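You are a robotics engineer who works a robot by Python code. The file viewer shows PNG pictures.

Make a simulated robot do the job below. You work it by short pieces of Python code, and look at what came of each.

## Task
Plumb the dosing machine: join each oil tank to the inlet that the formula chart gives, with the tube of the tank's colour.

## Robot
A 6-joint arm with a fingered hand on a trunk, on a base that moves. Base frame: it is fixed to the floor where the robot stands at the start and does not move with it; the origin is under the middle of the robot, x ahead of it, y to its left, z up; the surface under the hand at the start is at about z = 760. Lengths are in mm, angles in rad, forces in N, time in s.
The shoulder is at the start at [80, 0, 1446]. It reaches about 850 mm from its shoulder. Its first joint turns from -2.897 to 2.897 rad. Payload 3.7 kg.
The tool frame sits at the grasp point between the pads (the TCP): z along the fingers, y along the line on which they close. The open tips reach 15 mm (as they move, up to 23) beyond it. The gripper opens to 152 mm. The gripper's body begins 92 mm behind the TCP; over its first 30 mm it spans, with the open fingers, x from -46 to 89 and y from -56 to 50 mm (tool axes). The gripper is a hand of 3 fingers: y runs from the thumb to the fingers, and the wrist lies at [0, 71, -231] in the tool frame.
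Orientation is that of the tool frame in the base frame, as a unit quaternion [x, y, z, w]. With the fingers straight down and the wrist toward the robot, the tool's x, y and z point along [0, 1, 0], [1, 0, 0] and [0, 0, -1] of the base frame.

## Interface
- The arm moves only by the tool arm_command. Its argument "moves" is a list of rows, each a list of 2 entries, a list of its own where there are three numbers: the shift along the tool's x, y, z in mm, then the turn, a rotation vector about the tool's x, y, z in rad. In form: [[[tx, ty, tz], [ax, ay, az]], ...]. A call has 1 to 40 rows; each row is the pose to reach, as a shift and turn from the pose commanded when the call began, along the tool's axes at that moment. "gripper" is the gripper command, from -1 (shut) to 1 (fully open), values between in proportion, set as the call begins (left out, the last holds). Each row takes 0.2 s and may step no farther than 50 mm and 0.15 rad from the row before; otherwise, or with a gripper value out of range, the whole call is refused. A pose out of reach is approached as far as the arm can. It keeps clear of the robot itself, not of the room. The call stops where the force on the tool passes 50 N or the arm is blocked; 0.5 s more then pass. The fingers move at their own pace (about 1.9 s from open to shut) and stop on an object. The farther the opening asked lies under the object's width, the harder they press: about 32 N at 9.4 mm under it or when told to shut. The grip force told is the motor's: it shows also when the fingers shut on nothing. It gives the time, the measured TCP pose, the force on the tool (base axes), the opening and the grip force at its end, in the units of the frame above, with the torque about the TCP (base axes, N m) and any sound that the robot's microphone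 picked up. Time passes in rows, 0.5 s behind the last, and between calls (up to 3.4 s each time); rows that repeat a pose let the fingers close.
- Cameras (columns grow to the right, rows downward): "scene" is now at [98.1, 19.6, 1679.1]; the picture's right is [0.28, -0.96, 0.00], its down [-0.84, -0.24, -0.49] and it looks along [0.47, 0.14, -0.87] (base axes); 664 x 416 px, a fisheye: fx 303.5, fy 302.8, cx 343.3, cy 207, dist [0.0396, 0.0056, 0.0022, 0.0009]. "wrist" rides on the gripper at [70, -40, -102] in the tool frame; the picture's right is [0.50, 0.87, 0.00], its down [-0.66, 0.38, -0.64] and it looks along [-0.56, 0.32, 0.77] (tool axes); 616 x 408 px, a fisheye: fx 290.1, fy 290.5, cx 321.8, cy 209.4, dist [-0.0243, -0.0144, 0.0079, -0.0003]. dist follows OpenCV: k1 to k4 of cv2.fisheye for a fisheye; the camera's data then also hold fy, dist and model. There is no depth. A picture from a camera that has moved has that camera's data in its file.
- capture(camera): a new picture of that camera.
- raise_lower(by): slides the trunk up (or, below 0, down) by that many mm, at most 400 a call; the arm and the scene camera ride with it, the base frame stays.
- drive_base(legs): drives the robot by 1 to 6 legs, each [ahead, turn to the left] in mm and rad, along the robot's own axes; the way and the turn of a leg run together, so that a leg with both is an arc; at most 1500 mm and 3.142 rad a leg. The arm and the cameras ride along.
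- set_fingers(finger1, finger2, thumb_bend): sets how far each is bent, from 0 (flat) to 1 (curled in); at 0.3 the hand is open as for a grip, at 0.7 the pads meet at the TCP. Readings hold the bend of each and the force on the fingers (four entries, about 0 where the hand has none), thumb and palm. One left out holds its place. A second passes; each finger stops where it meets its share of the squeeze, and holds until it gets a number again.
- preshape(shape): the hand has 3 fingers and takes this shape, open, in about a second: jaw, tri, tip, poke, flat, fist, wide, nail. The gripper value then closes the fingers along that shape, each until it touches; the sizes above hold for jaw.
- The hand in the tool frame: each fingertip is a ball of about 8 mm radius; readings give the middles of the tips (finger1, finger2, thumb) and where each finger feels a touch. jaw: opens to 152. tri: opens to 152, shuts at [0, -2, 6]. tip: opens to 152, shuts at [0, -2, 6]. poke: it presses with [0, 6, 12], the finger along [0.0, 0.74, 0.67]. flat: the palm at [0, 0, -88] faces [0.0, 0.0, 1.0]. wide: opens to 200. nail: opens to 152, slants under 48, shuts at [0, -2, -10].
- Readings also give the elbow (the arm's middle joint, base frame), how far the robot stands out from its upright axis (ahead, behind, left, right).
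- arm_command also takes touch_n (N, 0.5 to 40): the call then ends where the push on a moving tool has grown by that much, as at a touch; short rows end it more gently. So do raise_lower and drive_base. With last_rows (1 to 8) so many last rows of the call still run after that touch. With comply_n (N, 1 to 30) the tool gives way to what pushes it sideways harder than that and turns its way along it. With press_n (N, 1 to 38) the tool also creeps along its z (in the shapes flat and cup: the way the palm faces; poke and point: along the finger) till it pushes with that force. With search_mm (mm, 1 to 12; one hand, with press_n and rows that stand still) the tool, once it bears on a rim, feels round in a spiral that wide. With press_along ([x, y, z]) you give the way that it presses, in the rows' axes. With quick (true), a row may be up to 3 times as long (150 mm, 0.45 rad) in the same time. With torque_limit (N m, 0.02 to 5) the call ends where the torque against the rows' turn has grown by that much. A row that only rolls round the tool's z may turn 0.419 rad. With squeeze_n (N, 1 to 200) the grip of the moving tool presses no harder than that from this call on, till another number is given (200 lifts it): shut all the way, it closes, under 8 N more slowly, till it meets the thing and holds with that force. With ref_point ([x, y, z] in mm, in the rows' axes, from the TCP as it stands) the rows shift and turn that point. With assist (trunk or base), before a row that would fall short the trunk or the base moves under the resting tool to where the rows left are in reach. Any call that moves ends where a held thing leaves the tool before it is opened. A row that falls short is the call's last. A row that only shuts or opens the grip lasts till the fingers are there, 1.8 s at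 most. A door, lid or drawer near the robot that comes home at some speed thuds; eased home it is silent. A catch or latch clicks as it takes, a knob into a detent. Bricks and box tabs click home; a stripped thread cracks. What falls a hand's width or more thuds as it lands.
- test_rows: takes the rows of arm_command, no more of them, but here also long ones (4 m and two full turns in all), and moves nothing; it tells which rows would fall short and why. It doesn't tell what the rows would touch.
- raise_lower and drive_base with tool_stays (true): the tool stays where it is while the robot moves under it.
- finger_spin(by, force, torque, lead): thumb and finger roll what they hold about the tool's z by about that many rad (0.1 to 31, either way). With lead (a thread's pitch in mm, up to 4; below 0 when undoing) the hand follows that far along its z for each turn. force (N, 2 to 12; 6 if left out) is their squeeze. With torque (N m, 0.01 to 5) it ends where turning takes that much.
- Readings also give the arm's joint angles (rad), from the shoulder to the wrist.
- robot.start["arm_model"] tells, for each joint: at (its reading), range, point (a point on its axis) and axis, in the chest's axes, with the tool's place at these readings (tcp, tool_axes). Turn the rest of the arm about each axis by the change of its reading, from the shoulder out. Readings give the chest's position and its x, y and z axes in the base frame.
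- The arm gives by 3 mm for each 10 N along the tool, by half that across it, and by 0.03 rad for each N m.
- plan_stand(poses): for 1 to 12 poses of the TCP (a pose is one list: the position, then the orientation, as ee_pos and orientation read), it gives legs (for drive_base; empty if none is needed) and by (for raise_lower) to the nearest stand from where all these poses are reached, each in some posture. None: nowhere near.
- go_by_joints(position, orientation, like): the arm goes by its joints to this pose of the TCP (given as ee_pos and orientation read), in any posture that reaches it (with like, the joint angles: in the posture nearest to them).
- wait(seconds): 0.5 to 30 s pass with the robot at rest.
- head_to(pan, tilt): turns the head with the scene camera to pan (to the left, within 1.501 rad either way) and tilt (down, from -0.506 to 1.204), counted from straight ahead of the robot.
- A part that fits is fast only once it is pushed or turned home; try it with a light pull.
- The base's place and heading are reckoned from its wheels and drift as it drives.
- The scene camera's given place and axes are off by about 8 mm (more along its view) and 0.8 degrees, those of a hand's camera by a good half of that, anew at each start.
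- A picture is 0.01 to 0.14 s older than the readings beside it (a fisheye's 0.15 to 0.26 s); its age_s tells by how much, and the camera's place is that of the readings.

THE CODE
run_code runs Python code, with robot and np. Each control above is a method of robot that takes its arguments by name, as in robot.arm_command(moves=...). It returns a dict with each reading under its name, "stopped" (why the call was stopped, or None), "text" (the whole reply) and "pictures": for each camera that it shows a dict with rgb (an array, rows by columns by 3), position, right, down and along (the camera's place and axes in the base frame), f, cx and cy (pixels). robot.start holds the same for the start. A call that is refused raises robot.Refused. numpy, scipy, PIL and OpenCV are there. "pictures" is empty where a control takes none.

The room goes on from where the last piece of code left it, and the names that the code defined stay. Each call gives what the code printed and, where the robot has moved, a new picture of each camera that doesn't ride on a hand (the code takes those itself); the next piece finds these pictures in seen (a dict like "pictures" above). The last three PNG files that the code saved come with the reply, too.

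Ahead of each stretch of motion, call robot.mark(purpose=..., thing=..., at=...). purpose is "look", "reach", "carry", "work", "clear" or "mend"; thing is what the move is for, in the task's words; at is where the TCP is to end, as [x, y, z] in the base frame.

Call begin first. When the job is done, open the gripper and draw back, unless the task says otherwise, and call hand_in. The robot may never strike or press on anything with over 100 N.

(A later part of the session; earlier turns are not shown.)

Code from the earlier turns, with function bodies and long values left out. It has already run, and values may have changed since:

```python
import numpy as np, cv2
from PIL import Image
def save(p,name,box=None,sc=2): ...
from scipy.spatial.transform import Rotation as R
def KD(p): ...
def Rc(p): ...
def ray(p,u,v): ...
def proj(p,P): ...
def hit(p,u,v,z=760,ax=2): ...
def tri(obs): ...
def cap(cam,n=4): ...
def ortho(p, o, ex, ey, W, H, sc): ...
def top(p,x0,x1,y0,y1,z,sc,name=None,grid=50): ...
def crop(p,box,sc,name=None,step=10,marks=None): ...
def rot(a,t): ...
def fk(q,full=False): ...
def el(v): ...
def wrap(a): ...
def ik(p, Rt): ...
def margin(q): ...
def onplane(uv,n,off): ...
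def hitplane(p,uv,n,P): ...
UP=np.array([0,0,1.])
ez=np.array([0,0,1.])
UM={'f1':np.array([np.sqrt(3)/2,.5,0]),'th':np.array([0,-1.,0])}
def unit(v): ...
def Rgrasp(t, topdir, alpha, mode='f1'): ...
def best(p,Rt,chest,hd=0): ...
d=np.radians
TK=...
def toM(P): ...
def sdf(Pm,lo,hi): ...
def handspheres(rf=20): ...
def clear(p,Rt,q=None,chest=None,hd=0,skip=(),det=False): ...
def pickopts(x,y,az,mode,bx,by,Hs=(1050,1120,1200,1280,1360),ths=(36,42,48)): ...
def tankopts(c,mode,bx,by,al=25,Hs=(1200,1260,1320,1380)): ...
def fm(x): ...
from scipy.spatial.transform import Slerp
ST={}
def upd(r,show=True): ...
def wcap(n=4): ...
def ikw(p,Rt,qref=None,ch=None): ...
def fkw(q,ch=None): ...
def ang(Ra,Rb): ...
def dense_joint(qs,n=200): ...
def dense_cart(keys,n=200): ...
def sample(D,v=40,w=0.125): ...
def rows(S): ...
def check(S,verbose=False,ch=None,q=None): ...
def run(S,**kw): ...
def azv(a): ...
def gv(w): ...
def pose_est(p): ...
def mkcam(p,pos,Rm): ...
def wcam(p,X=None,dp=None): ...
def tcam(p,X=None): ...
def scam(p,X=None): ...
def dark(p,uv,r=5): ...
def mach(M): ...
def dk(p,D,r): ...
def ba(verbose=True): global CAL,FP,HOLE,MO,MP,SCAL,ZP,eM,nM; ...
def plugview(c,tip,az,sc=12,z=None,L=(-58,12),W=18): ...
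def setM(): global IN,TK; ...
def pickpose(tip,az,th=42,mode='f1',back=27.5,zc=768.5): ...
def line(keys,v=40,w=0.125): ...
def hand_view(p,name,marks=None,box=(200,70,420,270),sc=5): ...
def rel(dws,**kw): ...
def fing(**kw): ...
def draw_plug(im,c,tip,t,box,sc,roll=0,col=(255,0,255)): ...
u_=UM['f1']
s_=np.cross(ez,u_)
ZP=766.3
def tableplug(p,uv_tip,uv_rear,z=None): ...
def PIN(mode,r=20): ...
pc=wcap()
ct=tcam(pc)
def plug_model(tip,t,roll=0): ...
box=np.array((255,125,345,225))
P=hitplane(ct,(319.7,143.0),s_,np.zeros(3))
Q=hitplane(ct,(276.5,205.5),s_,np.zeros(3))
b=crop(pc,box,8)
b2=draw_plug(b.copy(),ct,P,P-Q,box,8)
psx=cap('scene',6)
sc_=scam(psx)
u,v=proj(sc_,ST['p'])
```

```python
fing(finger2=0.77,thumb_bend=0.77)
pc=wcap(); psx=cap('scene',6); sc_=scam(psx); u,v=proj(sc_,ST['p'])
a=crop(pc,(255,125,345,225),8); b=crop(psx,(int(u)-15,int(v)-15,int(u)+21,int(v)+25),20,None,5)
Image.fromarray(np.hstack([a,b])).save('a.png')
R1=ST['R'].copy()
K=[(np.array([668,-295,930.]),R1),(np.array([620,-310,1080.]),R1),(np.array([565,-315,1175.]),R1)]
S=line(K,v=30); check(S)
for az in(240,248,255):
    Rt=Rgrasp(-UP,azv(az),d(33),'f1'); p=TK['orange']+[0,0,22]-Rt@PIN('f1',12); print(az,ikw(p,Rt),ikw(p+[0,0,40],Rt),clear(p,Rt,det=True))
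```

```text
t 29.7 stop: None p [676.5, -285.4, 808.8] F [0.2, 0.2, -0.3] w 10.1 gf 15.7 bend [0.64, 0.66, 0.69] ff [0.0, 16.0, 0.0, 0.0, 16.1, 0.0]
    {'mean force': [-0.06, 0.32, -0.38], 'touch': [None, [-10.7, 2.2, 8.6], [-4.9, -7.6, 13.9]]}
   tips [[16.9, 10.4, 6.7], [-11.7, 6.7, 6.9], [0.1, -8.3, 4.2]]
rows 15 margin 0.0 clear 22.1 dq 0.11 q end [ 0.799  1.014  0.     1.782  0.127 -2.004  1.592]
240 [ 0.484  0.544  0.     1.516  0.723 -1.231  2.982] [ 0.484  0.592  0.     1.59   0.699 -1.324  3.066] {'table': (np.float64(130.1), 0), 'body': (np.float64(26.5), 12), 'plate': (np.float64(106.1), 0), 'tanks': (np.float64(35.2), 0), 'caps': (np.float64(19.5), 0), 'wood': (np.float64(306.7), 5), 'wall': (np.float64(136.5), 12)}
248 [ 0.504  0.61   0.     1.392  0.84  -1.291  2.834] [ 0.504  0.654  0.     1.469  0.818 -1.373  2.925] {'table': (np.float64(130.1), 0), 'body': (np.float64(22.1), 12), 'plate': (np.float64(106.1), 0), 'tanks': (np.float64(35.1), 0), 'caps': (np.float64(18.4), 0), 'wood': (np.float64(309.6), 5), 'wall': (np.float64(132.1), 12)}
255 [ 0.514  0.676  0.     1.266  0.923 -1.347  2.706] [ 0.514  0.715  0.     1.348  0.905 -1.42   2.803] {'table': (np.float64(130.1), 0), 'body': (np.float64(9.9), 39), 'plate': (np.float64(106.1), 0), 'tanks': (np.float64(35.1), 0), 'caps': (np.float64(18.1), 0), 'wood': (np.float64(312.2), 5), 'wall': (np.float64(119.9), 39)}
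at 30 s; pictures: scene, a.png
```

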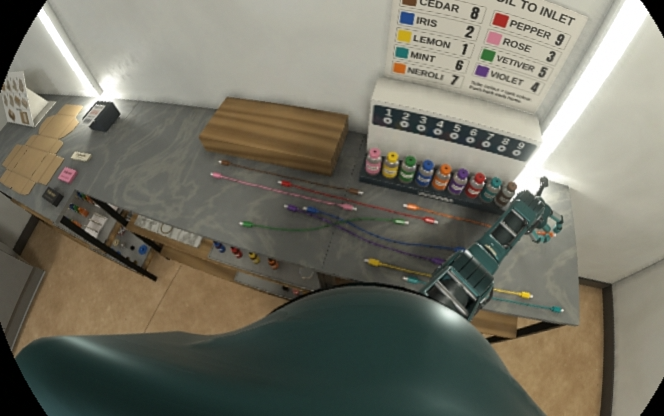

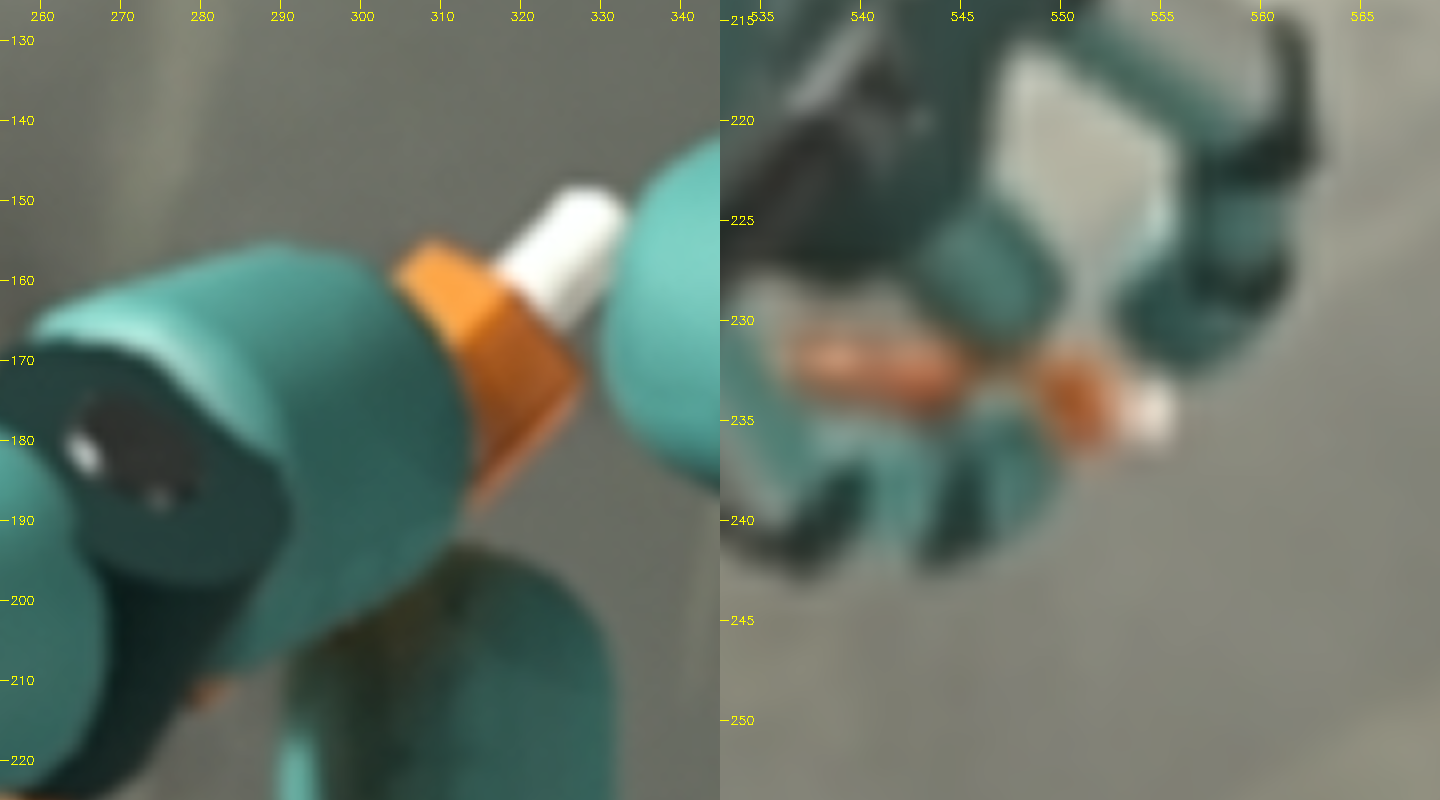

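```python
r=upd(robot.raise_lower(by=80))
R1=ST['R'].copy()
K=[(np.array([664,-297,980.]),R1),(np.array([620,-310,1090.]),R1),(np.array([570,-315,1160.]),R1)]
S=line(K,v=25)
if check(S): run(S)
pc=wcap(); psx=cap('scene',4)
crop(pc,(0,0,616,408),2.2,'a.png',20); crop(psx,(340,100,620,350),5,'b.png',20)
```

```text
t 31.3 stop: None p [675.9, -283.4, 887.8] F [0.2, 0.5, -0.1] w 10.2 gf 15.7 bend [0.64, 0.67, 0.69] ff [0.0, 16.1, 0.0, 0.1, 16.2, 0.0]
    {'touch': [None, [-11.0, 2.4, 8.3], [-5.9, -8.7, 12.9]]}
rows 14 margin 0.21 clear 61.0 dq 0.09 q end [ 0.79   0.79   0.     1.799  0.112 -1.799  1.569]
t 34.5 stop: None p [569.3, -314.0, 1158.7] F [0.2, 0.9, -0.4] w 10.2 gf 15.8 bend [0.64, 0.67, 0.69] ff [0.0, 16.0, 0.1, 0.0, 16.3, 0.0]
    {'touch': [None, [-9.9, 2.0, 9.4], [-5.6, -8.6, 13.2]], "joints allow a turn about the tool's z of": [1.396, -0.349]}
at 35 s; pictures: scene, a.png, b.png
```

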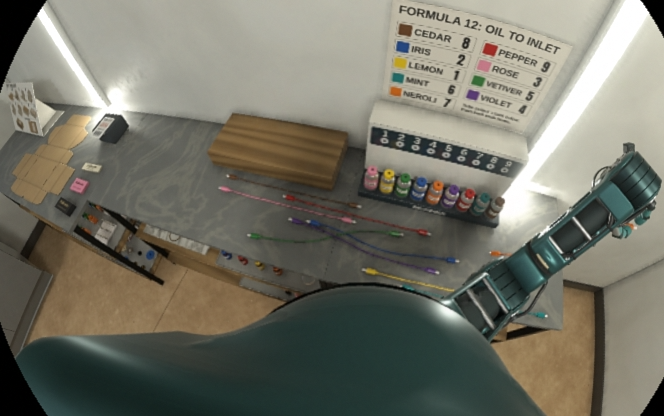

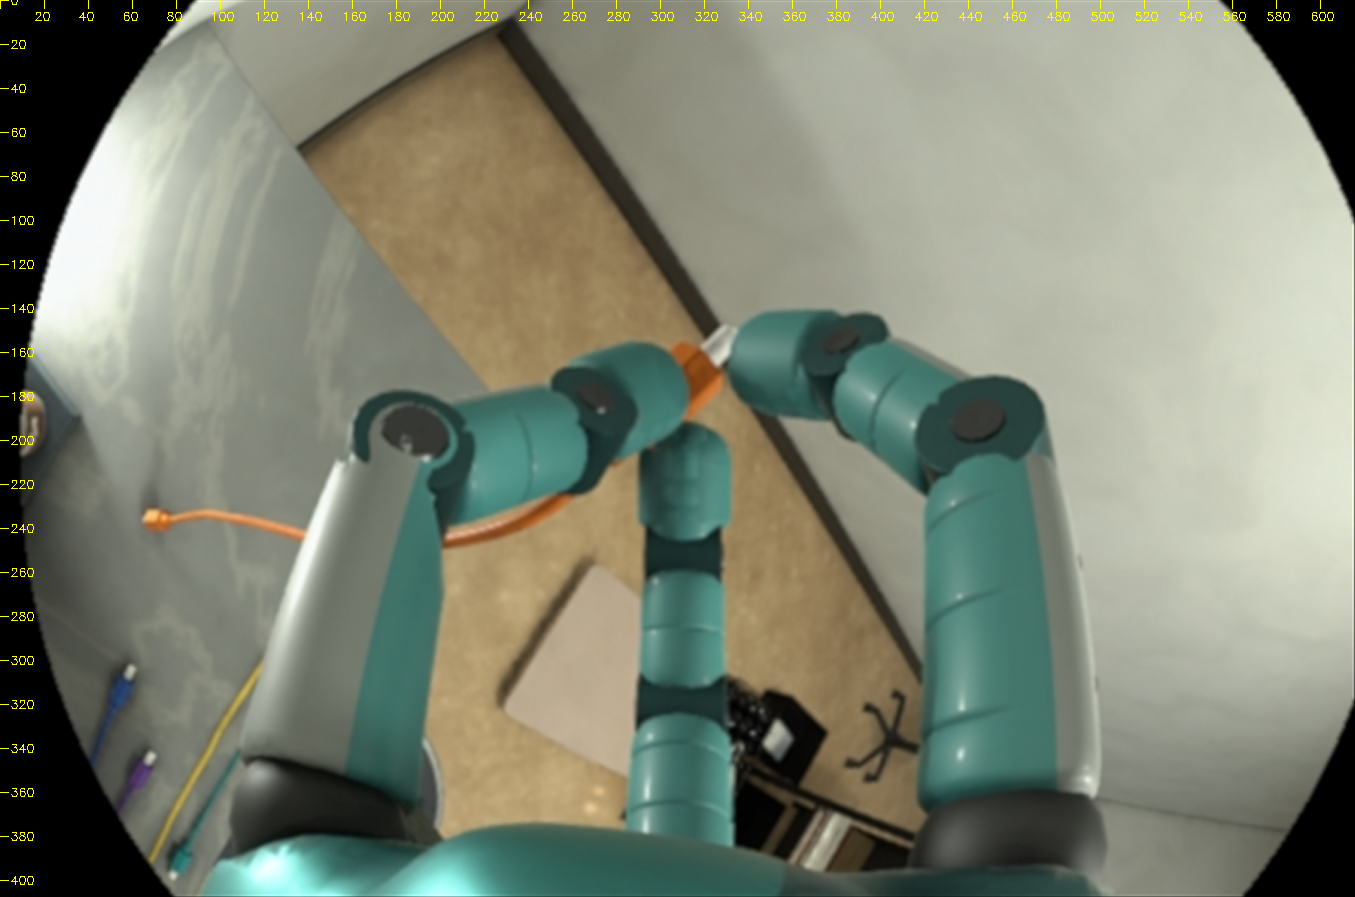

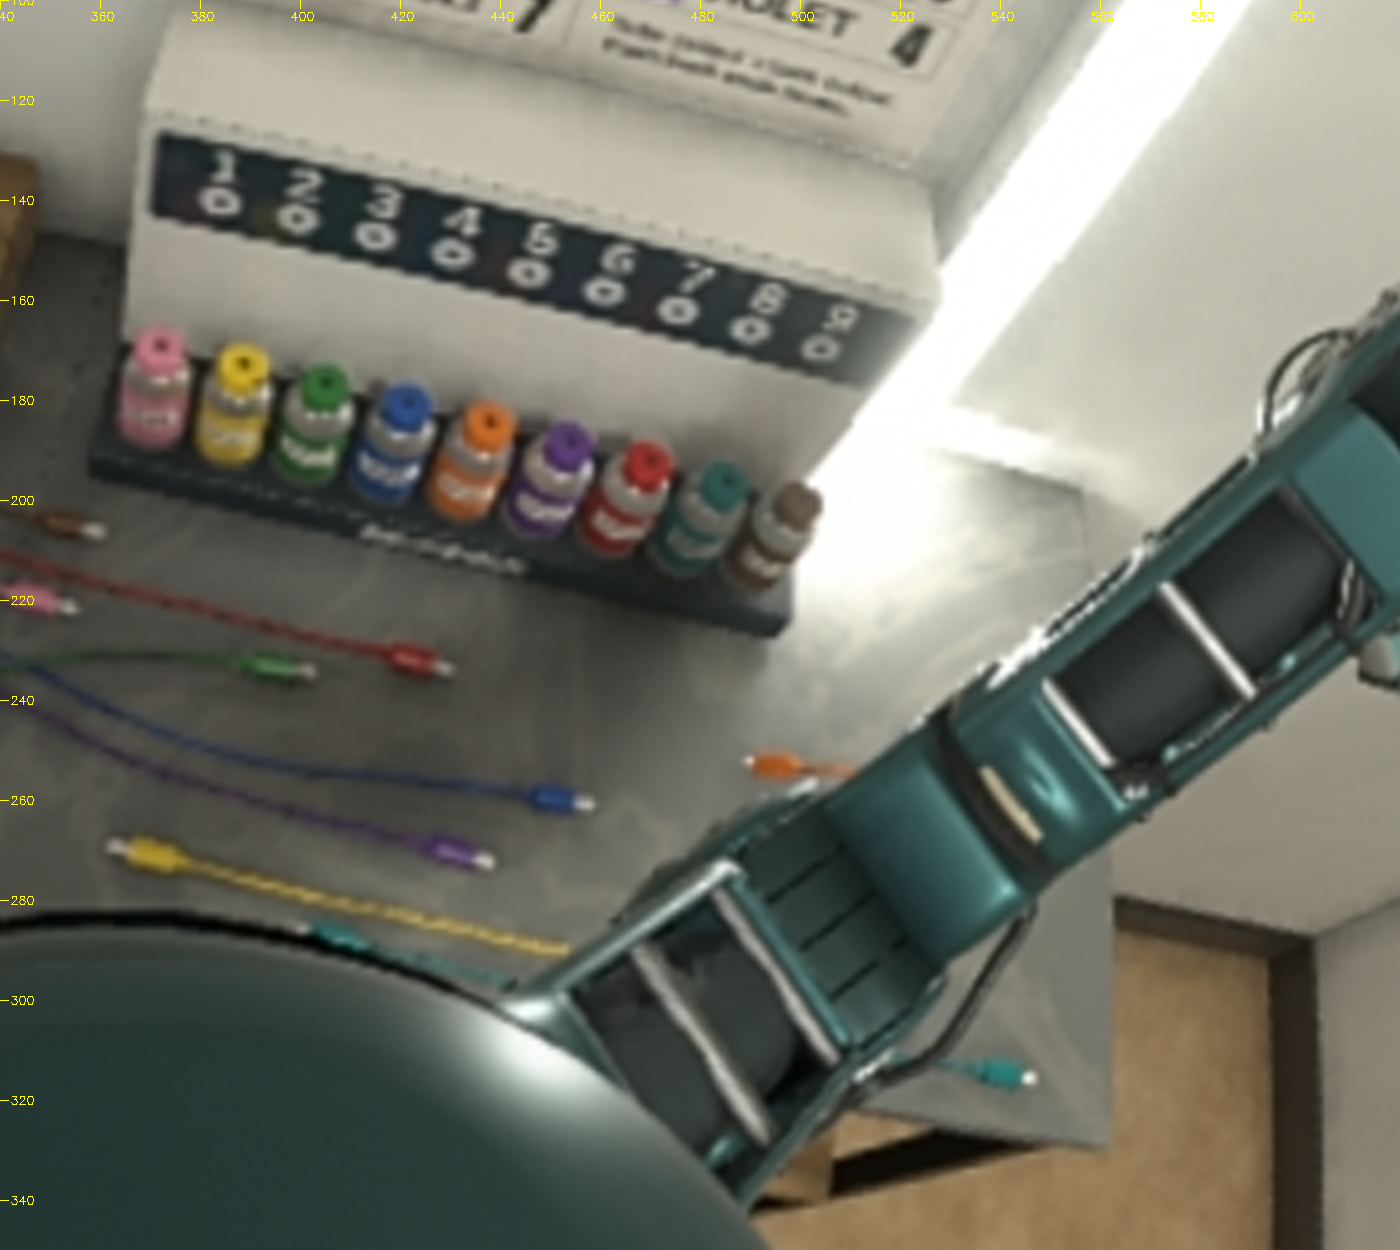

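```python
c=wcam(pc); s=scam(psx)
crop(pc,(40,200,280,270),6,'a.png',10); crop(psx,(480,235,520,270),20,'b.png',5)
print(tri([(c,65.8,234.7),(s,489.9,252.4)])); print(tri([(c,75,236.3),(s,499,253.4)]))
for uv in[(95,233.7),(115,237.3),(137,244),(202,246),(230,239),(258,227)]:
    dd=ray(c,*uv); print(uv,[ (c['position']+dd*L).round() for L in(130,200,300,400)])
```

```text
(array([ 618.958, -159.528,  760.4  ]), [array([0.1, 0. ]), array([-0. , -0.1])])
(array([ 606.827, -175.645,  793.967]), [array([0.2, 0. ]), array([-0.1, -0.1])])
(95, 233.7) [array([ 616., -236., 1126.]), array([ 610., -229., 1056.]), array([ 601., -219.,  957.]), array([ 592., -210.,  858.])]
(115, 237.3) [array([ 609., -242., 1126.]), array([ 598., -238., 1057.]), array([ 583., -233.,  958.]), array([ 568., -227.,  860.])]
(137, 244) [array([ 600., -247., 1128.]), array([ 584., -246., 1059.]), array([ 563., -245.,  962.]), array([ 541., -244.,  864.])]
(202, 246) [array([ 580., -268., 1135.]), array([ 553., -278., 1071.]), array([ 516., -292.,  980.]), array([ 479., -307.,  888.])]
(230, 239) [array([ 574., -279., 1140.]), array([ 545., -295., 1079.]), array([ 503., -317.,  991.]), array([ 461., -340.,  903.])]
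(258, 227) [array([ 570., -291., 1146.]), array([ 539., -313., 1087.]), array([ 495., -345., 1004.]), array([ 450., -377.,  920.])]
at 35 s; pictures: a.png, b.png
```

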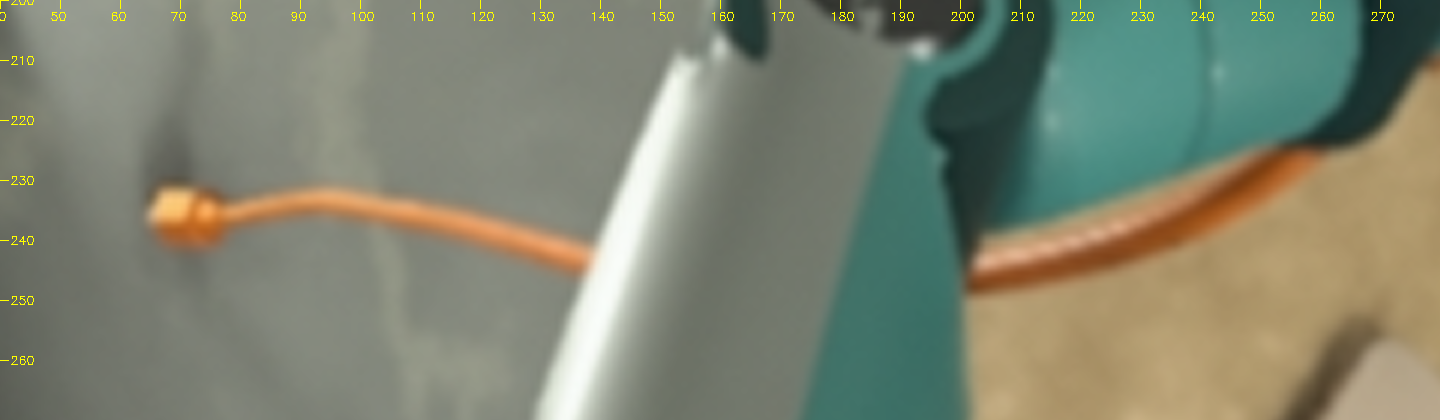

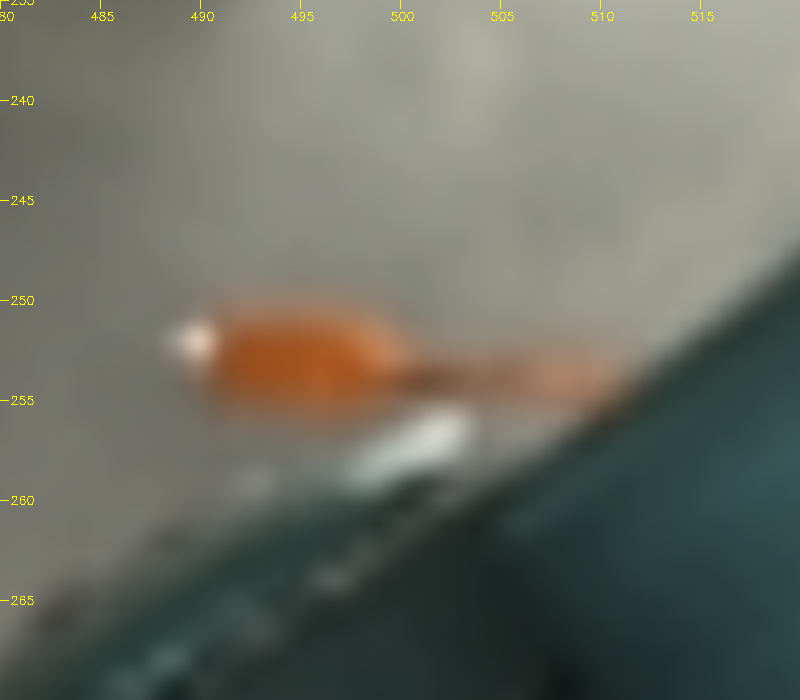

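```python
a=crop(pc,(255,125,355,225),8)
fing(finger1=0.73)
pc=wcap(); b=crop(pc,(255,125,355,225),8); Image.fromarray(np.hstack([a,b])).save('a.png')
psx=cap('scene',6); sc_=scam(psx); u,v=proj(sc_,ST['p']); crop(psx,(int(u)-25,int(v)-25,int(u)+25,int(v)+25),16,'b.png',5)
```

```text
t 35.8 stop: None p [568.7, -314.4, 1158.5] F [-1.1, 1.3, -0.7] w 0.1 gf 16.5 bend [0.71, 0.67, 0.69] ff [0.1, 15.5, 0.1, 0.0, 17.6, 0.0]
    {'mean force': [0.15, -0.32, -0.38], 'touch': [None, [-10.2, 1.9, 9.9], [-4.2, -7.6, 12.3]]}
   tips [[5.9, 3.9, 3.8], [-11.7, 6.7, 6.9], [0.8, -8.3, 5.3]]
at 36 s; pictures: scene, a.png, b.png
```

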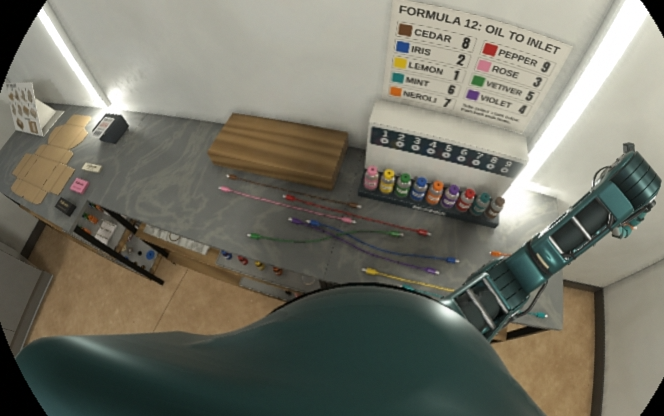

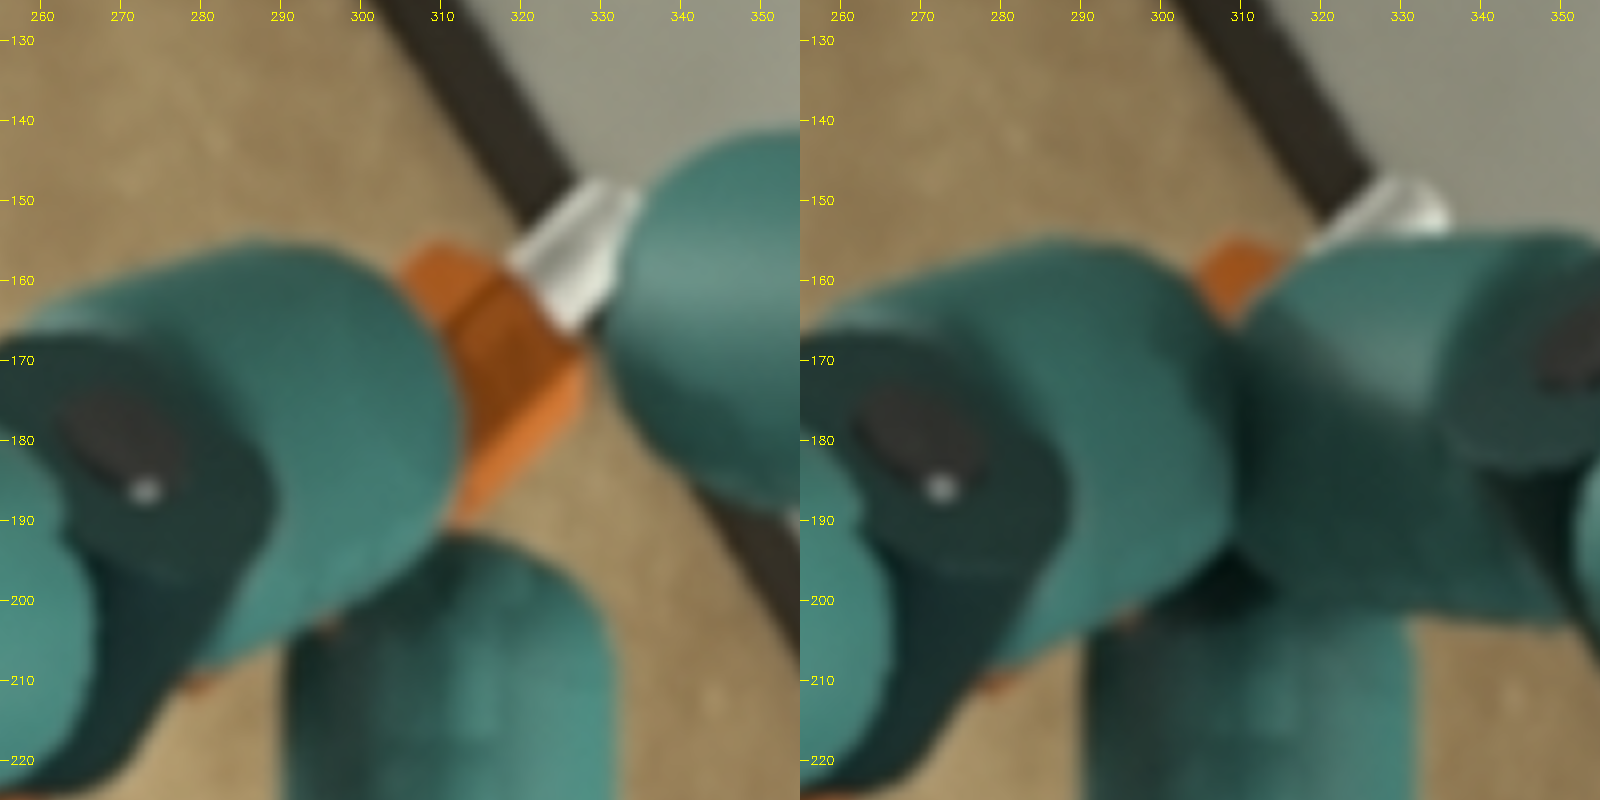

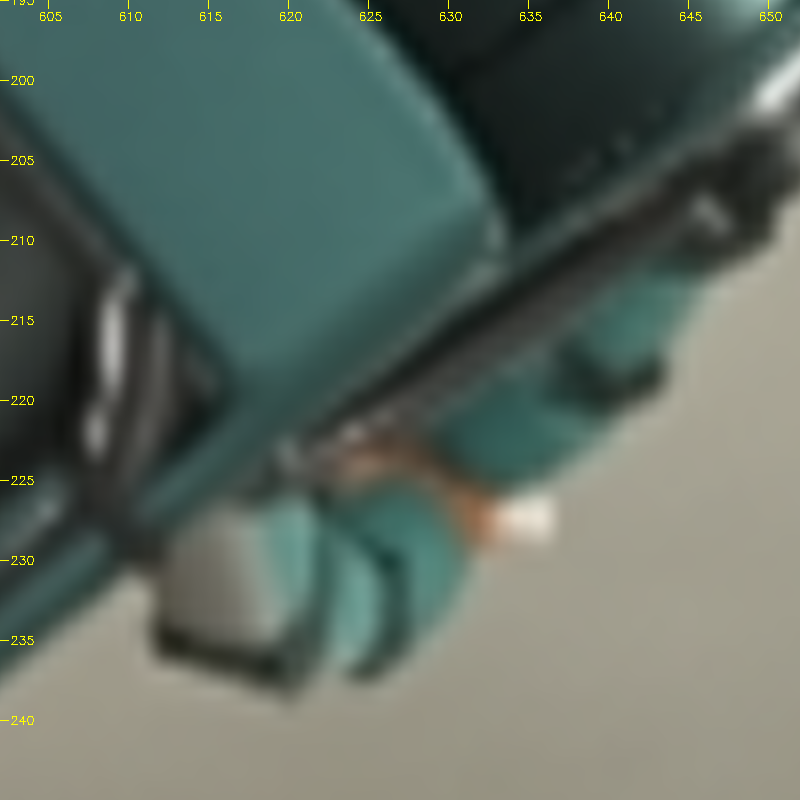

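```python
def tool_tri(pw,uvw,ps,uvs):
    X,e=tri([(wcam(pw),*uvw),(scam(ps),*uvs)]); t,Rt=pose_est(pw)
    # keep on wrist ray
    c=wcam(pw); dd=ray(c,*uvw); X=c['position']+dd*((X-c['position'])@dd)
    return Rt.T@(X-t),e
Pt,e=tool_tri(pc,(330.2,153.3),psx,(635.3,227.5)); print(Pt,Pt@u_,Pt@s_,e,np.linalg.norm(Pt-tcam(pc)['position']))
def frame_from(tt,mode='f1'):
    tt=unit(tt); w=unit(UM[mode]-tt*(UM[mode]@tt)); return np.array([tt,w,np.cross(tt,w)])
def plugpose(tipT,tT,tipW,tW,top,mode='f1'):
    tW=unit(tW); w=unit(np.array(top)-tW*(tW@top)); Rt=np.array([tW,w,np.cross(tW,w)]).T@frame_from(tT,mode)
    return np.array(tipW)-Rt@tipT,Rt
tT=ez*np.cos(d(40))+u_*np.sin(d(40))
for az in(238,244,250):
    p,Rt=plugpose(Pt,tT,TK['orange']+[0,0,35],-UP,azv(az)); print(az,p,ikw(p,Rt),ikw(p-[0,0,44],Rt),clear(p-[0,0,44],Rt,det=True))
for az in(-115,-122,-130):
    tp=TK['orange']+azv(az)*300; p,Rt=pickpose(tp,az,55,'f1',30,770.3)
    for H in(1250,1330): print(az,H,tp.round(),ikw(p,Rt,None,ST['ch']*[1,1,0]+[0,0,H]),round(clear(p,Rt),1))
```

```text
[ 6.489  7.921 34.77 ] 9.580154145595614 3.614918033075885 [array([ 0.6, -0.2]), array([-0.2,  0. ])] 157.45621601995862
238 [711.594  46.302 939.275] [ 0.537  0.485  0.     1.398  0.893 -1.078  2.857] [ 0.537  0.47   0.     1.255  0.969 -0.984  2.71 ] {'table': (np.float64(126.0), 0), 'body': (np.float64(32.1), 12), 'plate': (np.float64(102.0), 0), 'tanks': (np.float64(31.4), 0), 'caps': (np.float64(16.5), 0), 'wood': (np.float64(314.9), 5), 'wall': (np.float64(142.1), 12)}
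244 [713.151  45.871 939.275] [ 0.551  0.548  0.     1.286  0.98  -1.141  2.738] [ 0.551  0.541  0.     1.133  1.05  -1.056  2.585] {'table': (np.float64(126.0), 0), 'body': (np.float64(27.4), 12), 'plate': (np.float64(102.0), 0), 'tanks': (np.float64(31.1), 0), 'caps': (np.float64(15.1), 0), 'wood': (np.float64(317.3), 5), 'wall': (np.float64(137.4), 12)}
250 [714.746  45.606 939.275] [ 0.56   0.619  0.     1.156  1.052 -1.205  2.621] [ 0.56   0.621  0.     0.985  1.116 -1.125  2.459] {'table': (np.float64(126.0), 0), 'body': (np.float64(23.0), 12), 'plate': (np.float64(102.0), 0), 'tanks': (np.float64(31.0), 0), 'caps': (np.float64(14.2), 0), 'wood': (np.float64(319.6), 5), 'wall': (np.float64(133.0), 12)}
-115 1250 [ 590. -211.  871.] [ 0.366  0.563  0.     1.002 -0.635 -1.053  2.633] 11.1
-115 1330 [ 590. -211.  871.] None 11.1
-122 1250 [ 558. -193.  871.] [ 0.345  0.52   0.     1.078 -0.682 -1.167  2.737] 14.7
-122 1330 [ 558. -193.  871.] [ 0.345  0.669  0.     0.473  2.249  0.841 -0.023] 14.7
-130 1250 [ 524. -169.  871.] [ 0.316  0.482  0.     1.145 -0.728 -1.298  2.853] 14.7
-130 1330 [ 524. -169.  871.] [0.316 0.587 0.    0.638 2.285 1.013 0.023] 14.7
at 36 s; pictures: none, as the robot has not moved
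```

```python
p4,R4=plugpose(Pt,tT,TK['orange']+[0,0,38],-UP,azv(238)); R1=ST['R'].copy()
def mix(Ra,Rb,f): return Slerp([0,1],R.from_matrix([Ra,Rb]))(f).as_matrix()
K=[(np.array([528,-335,1180.]),R1),(np.array([545,-250,1150.]),mix(R1,R4,.15)),(np.array([610,-110,1060.]),mix(R1,R4,.55)),(p4+[-15,-25,30],mix(R1,R4,.93)),(p4,R4)]
S=line(K,v=24,w=0.1)
if check(S): 
    run(S); fing(finger1=0.62)
pc=wcap(); psx=cap('scene',6)
crop(pc,(0,0,616,408),2.2,'a.png',20,proj(wcam(pc),list(HOLE.values()))); crop(psx,(340,100,620,350),5,'b.png',20)
```

```text
rows 25 margin -0.03 clear 32.1 dq 0.1 q end [ 0.537  0.486  0.     1.407  0.889 -1.084  2.866]
at 36 s; pictures: a.png, b.png
```

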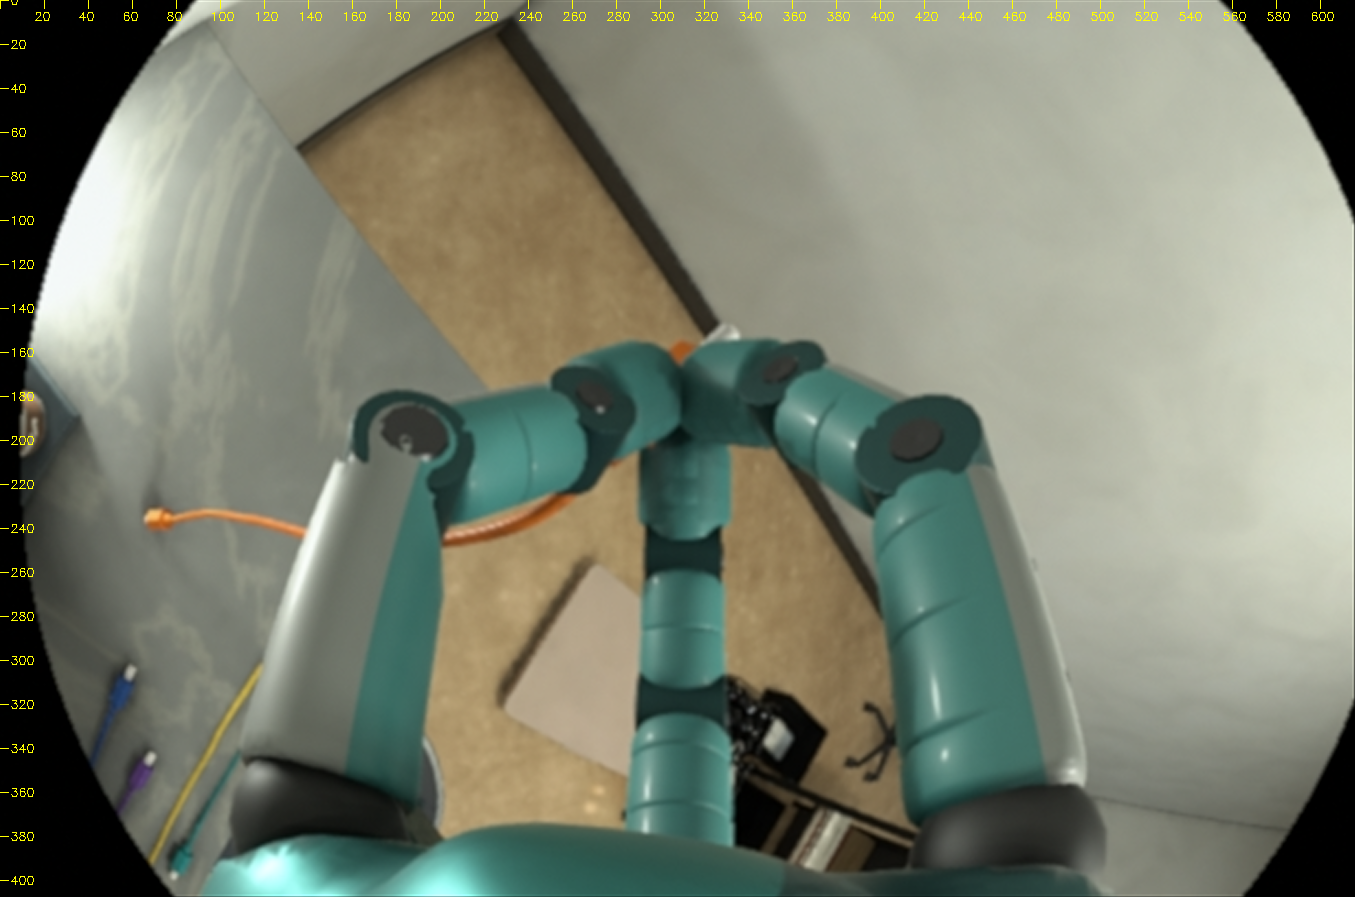

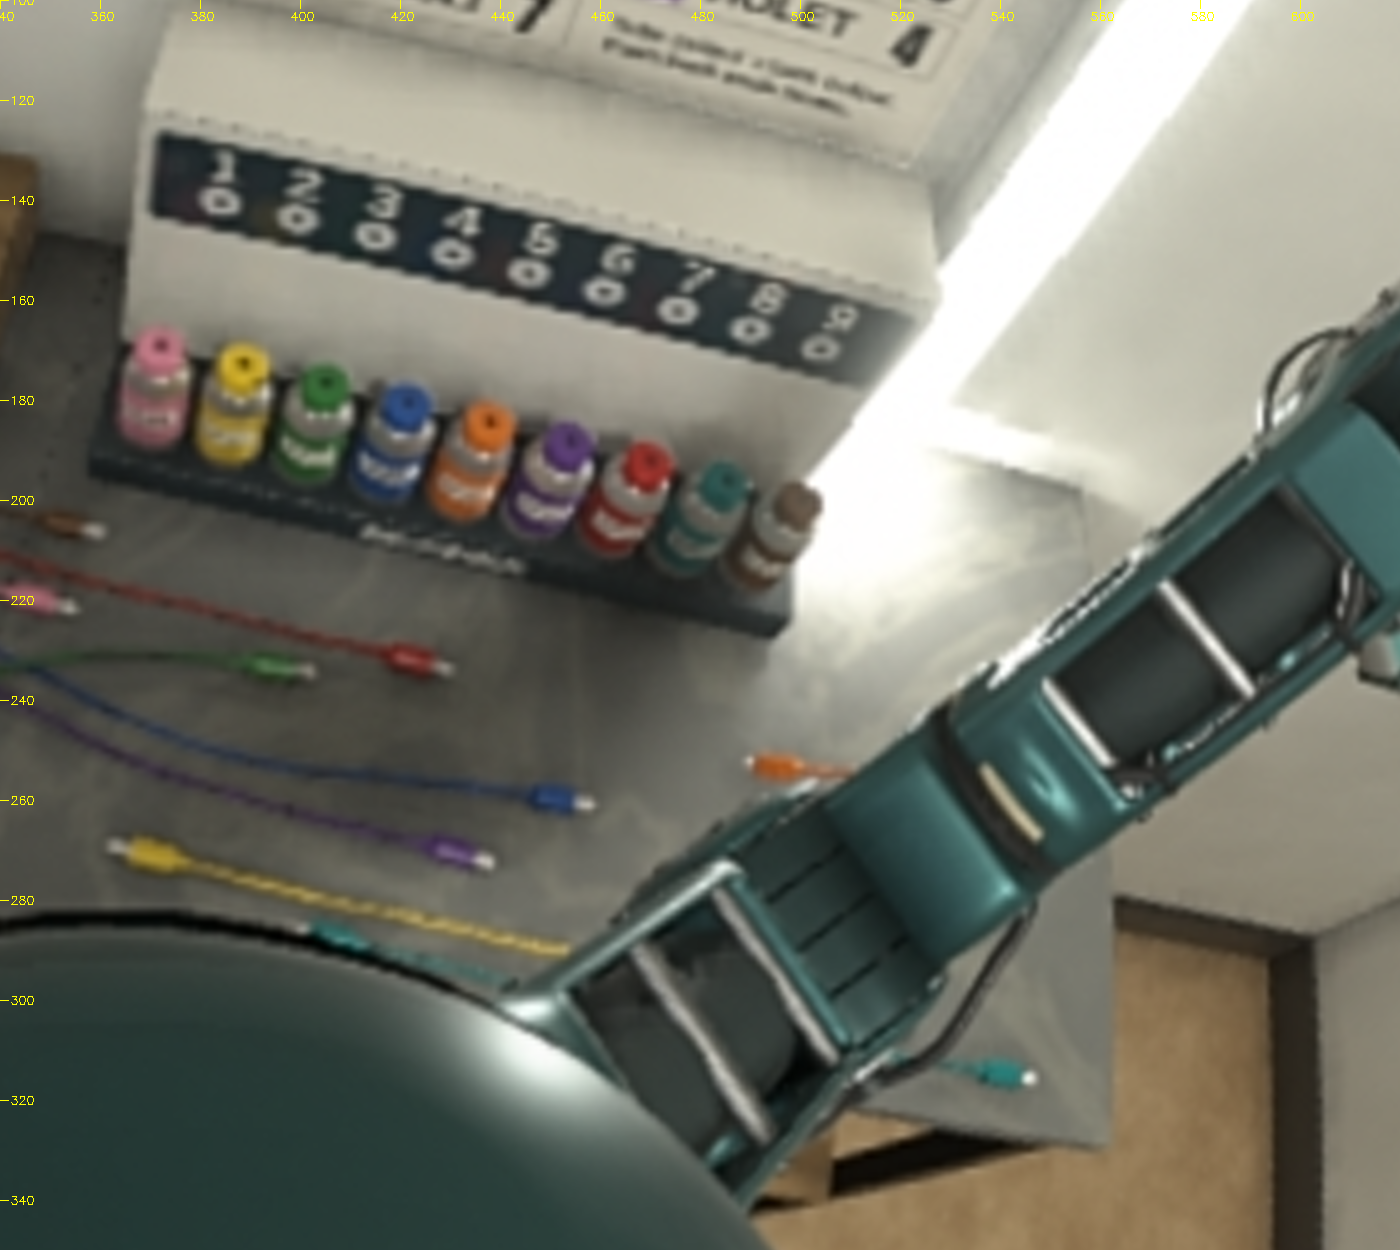

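```python
K=[(np.array([530,-335,1172.]),mix(R1,R4,.08)),(np.array([550,-255,1135.]),mix(R1,R4,.3)),(np.array([615,-115,1045.]),mix(R1,R4,.65)),(p4+[-15,-25,22],mix(R1,R4,.95)),(p4,R4)]
S=line(K,v=24,w=0.1)
if check(S): 
    run(S); fing(finger1=0.62)
    pc=wcap(); psx=cap('scene',6)
    crop(pc,(0,0,616,408),2.2,'a.png',20,proj(wcam(pc),list(HOLE.values()))); crop(psx,(340,100,620,350),5,'b.png',20)
else: check(S,True)
```

```text
rows 25 margin 0.01 clear 32.1 dq 0.1 q end [ 0.537  0.486  0.     1.407  0.889 -1.084  2.866]
t 41.3 stop: None p [715.8, 45.7, 941.6] F [-0.3, -0.4, -0.8] w 0.1 gf 16.3 bend [0.71, 0.67, 0.69] ff [0.1, 15.6, 0.0, 0.0, 17.8, 0.0]
    {'touch': [None, [-10.2, 1.9, 10.5], [-3.7, -7.4, 12.1]], "joints allow a turn about the tool's z of": [0.0, -1.571]}
t 42.2 stop: None p [716.1, 45.4, 941.9] F [-0.2, -0.4, -0.3] w 13.0 gf 16.4 bend [0.62, 0.67, 0.69] ff [0.1, 16.1, 0.0, 0.0, 16.1, 0.0]
    {'mean force': [0.0, 0.22, -0.01], 'touch': [None, [-11.0, 1.4, 9.8], [-5.2, -9.0, 12.6]]}
   tips [[20.0, 11.9, 5.8], [-11.2, 7.2, 7.5], [0.8, -8.3, 5.3]]
at 43 s; pictures: scene, a.png, b.png
```

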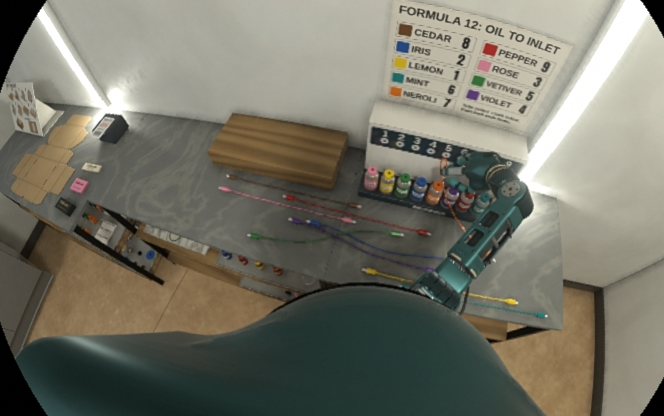

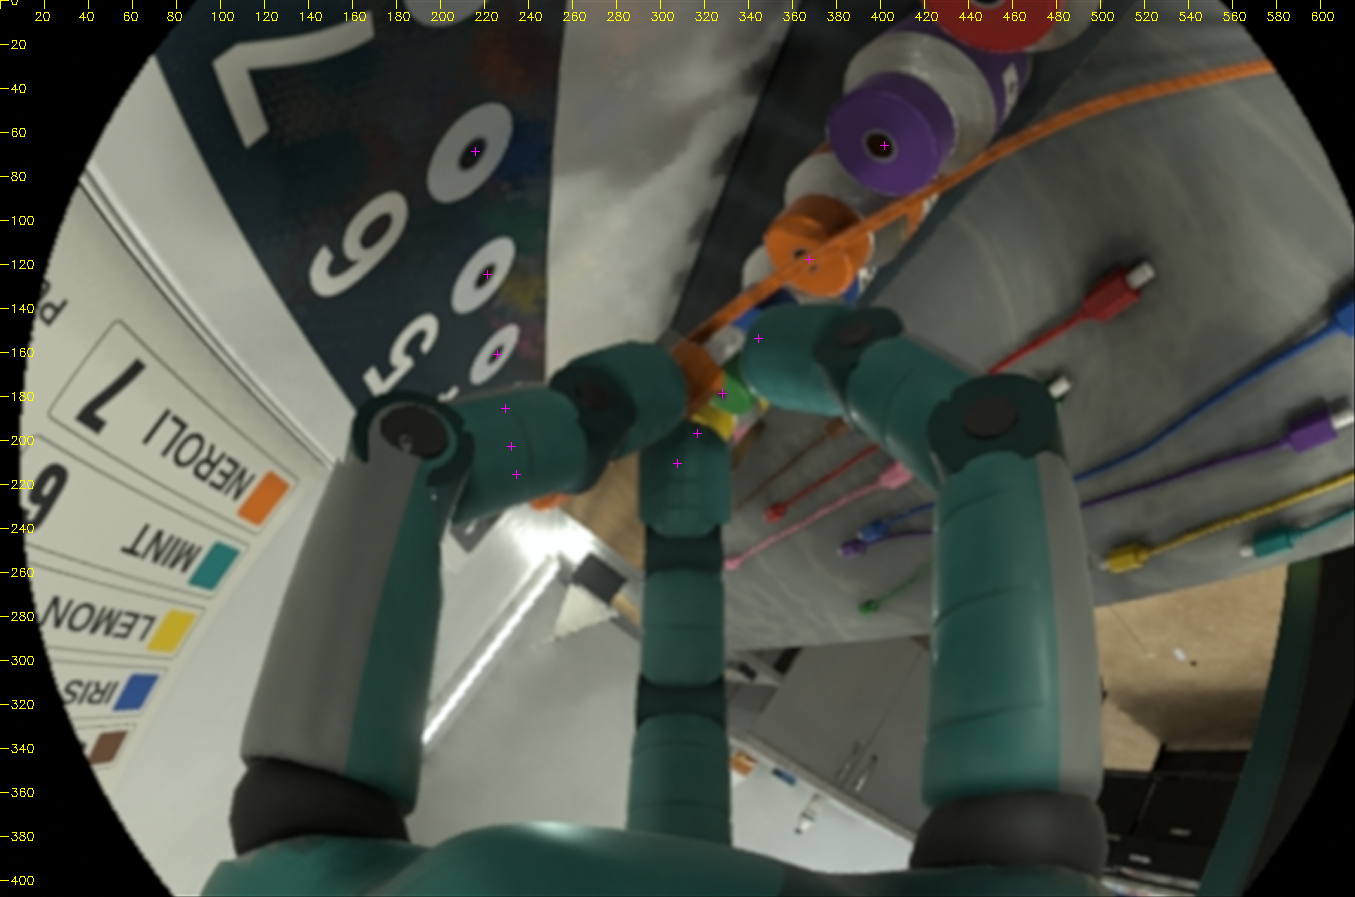

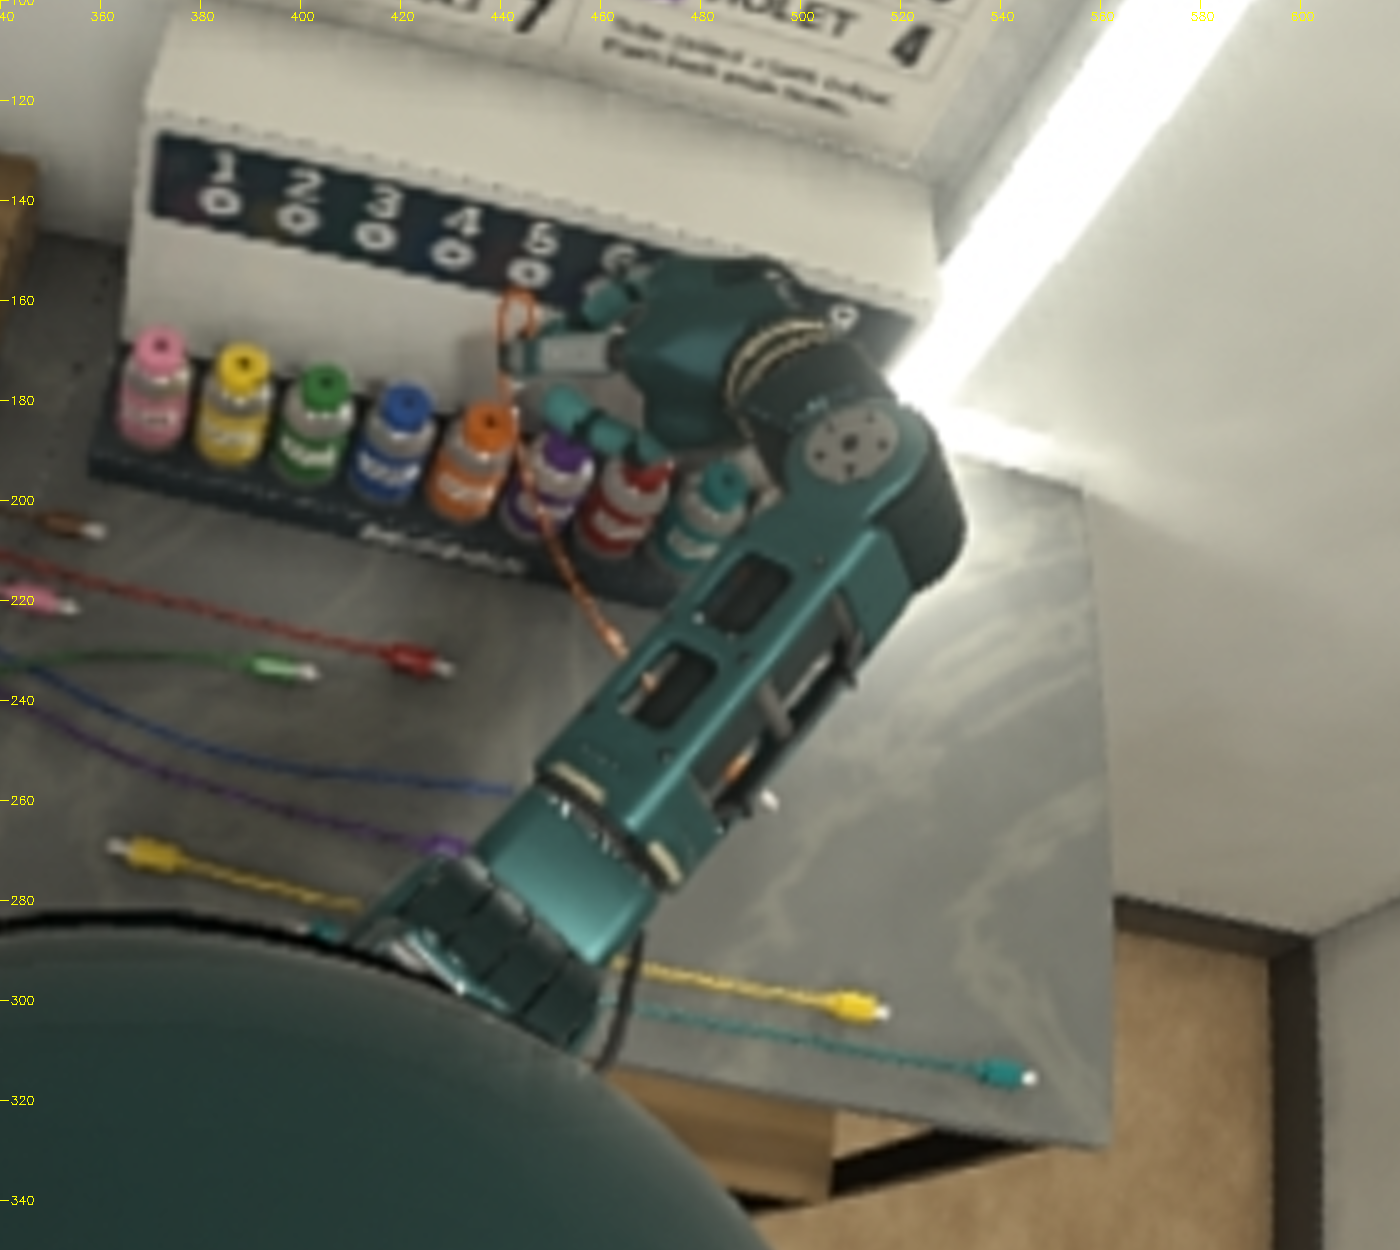

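```python
crop(pc,(280,30,480,200),7,'a.png',10,proj(wcam(pc),list(HOLE.values()))); crop(psx,(420,150,475,240),12,'b.png',5,proj(scam(psx),list(HOLE.values())))
c=wcam(pc); s=scam(psx)
wc=np.array([(312,152),(330,141),(350,129),(370,116.5),(390,104.5),(410,93),(430,82),(450,71),(470,61),(490,52),(520,42),(560,33)],float)
scv=np.array([(440,163),(440,170),(441,177),(442.6,185),(444.6,193),(448,202),(452,210),(457,219),(463,228),(470,237),(487,254)],float)
from scipy.interpolate import interp1d
f=interp1d(np.arange(len(scv)),scv,axis=0)
for uv in wc:
    b=min(((np.abs(tri([(c,*uv),(s,*f(x))])[1]).sum(),x) for x in np.linspace(0,len(scv)-1,101)))
    X=tri([(c,*uv),(s,*f(b[1]))])[0]; print(uv,round(b[0],1),(toM(X)).round(1))
print(toM(hit(s,494,260.3,ZP)),hit(s,494,260.3,ZP))
```

```text
[312. 152.] 0.1 [ 12.4   5.6 911.9]
[330. 141.] 0.8 [  8.4   1.1 902. ]
[350. 129.] 0.6 [  3.1  -4.9 890.7]
[370.  116.5] 0.1 [ -1.4 -10.8 879.2]
[390.  104.5] 0.4 [ -6.1 -17.4 867.9]
[410.  93.] 1.3 [-10.9 -24.2 856.5]
[430.  82.] 0.6 [-16.6 -32.6 845.5]
[450.  71.] 0.2 [-22.3 -41.7 834. ]
[470.  61.] 1.1 [-28.2 -51.5 823.8]
[490.  52.] 0.1 [-35.2 -62.6 813.3]
[520.  42.] 1.5 [-46.1 -79.2 800.7]
[560.  33.] 0.9 [ -64.3 -105.2  785.3]
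[-141.435 -223.999  766.3  ] [ 594.436 -174.178  766.3  ]
at 43 s; pictures: a.png, b.png
```

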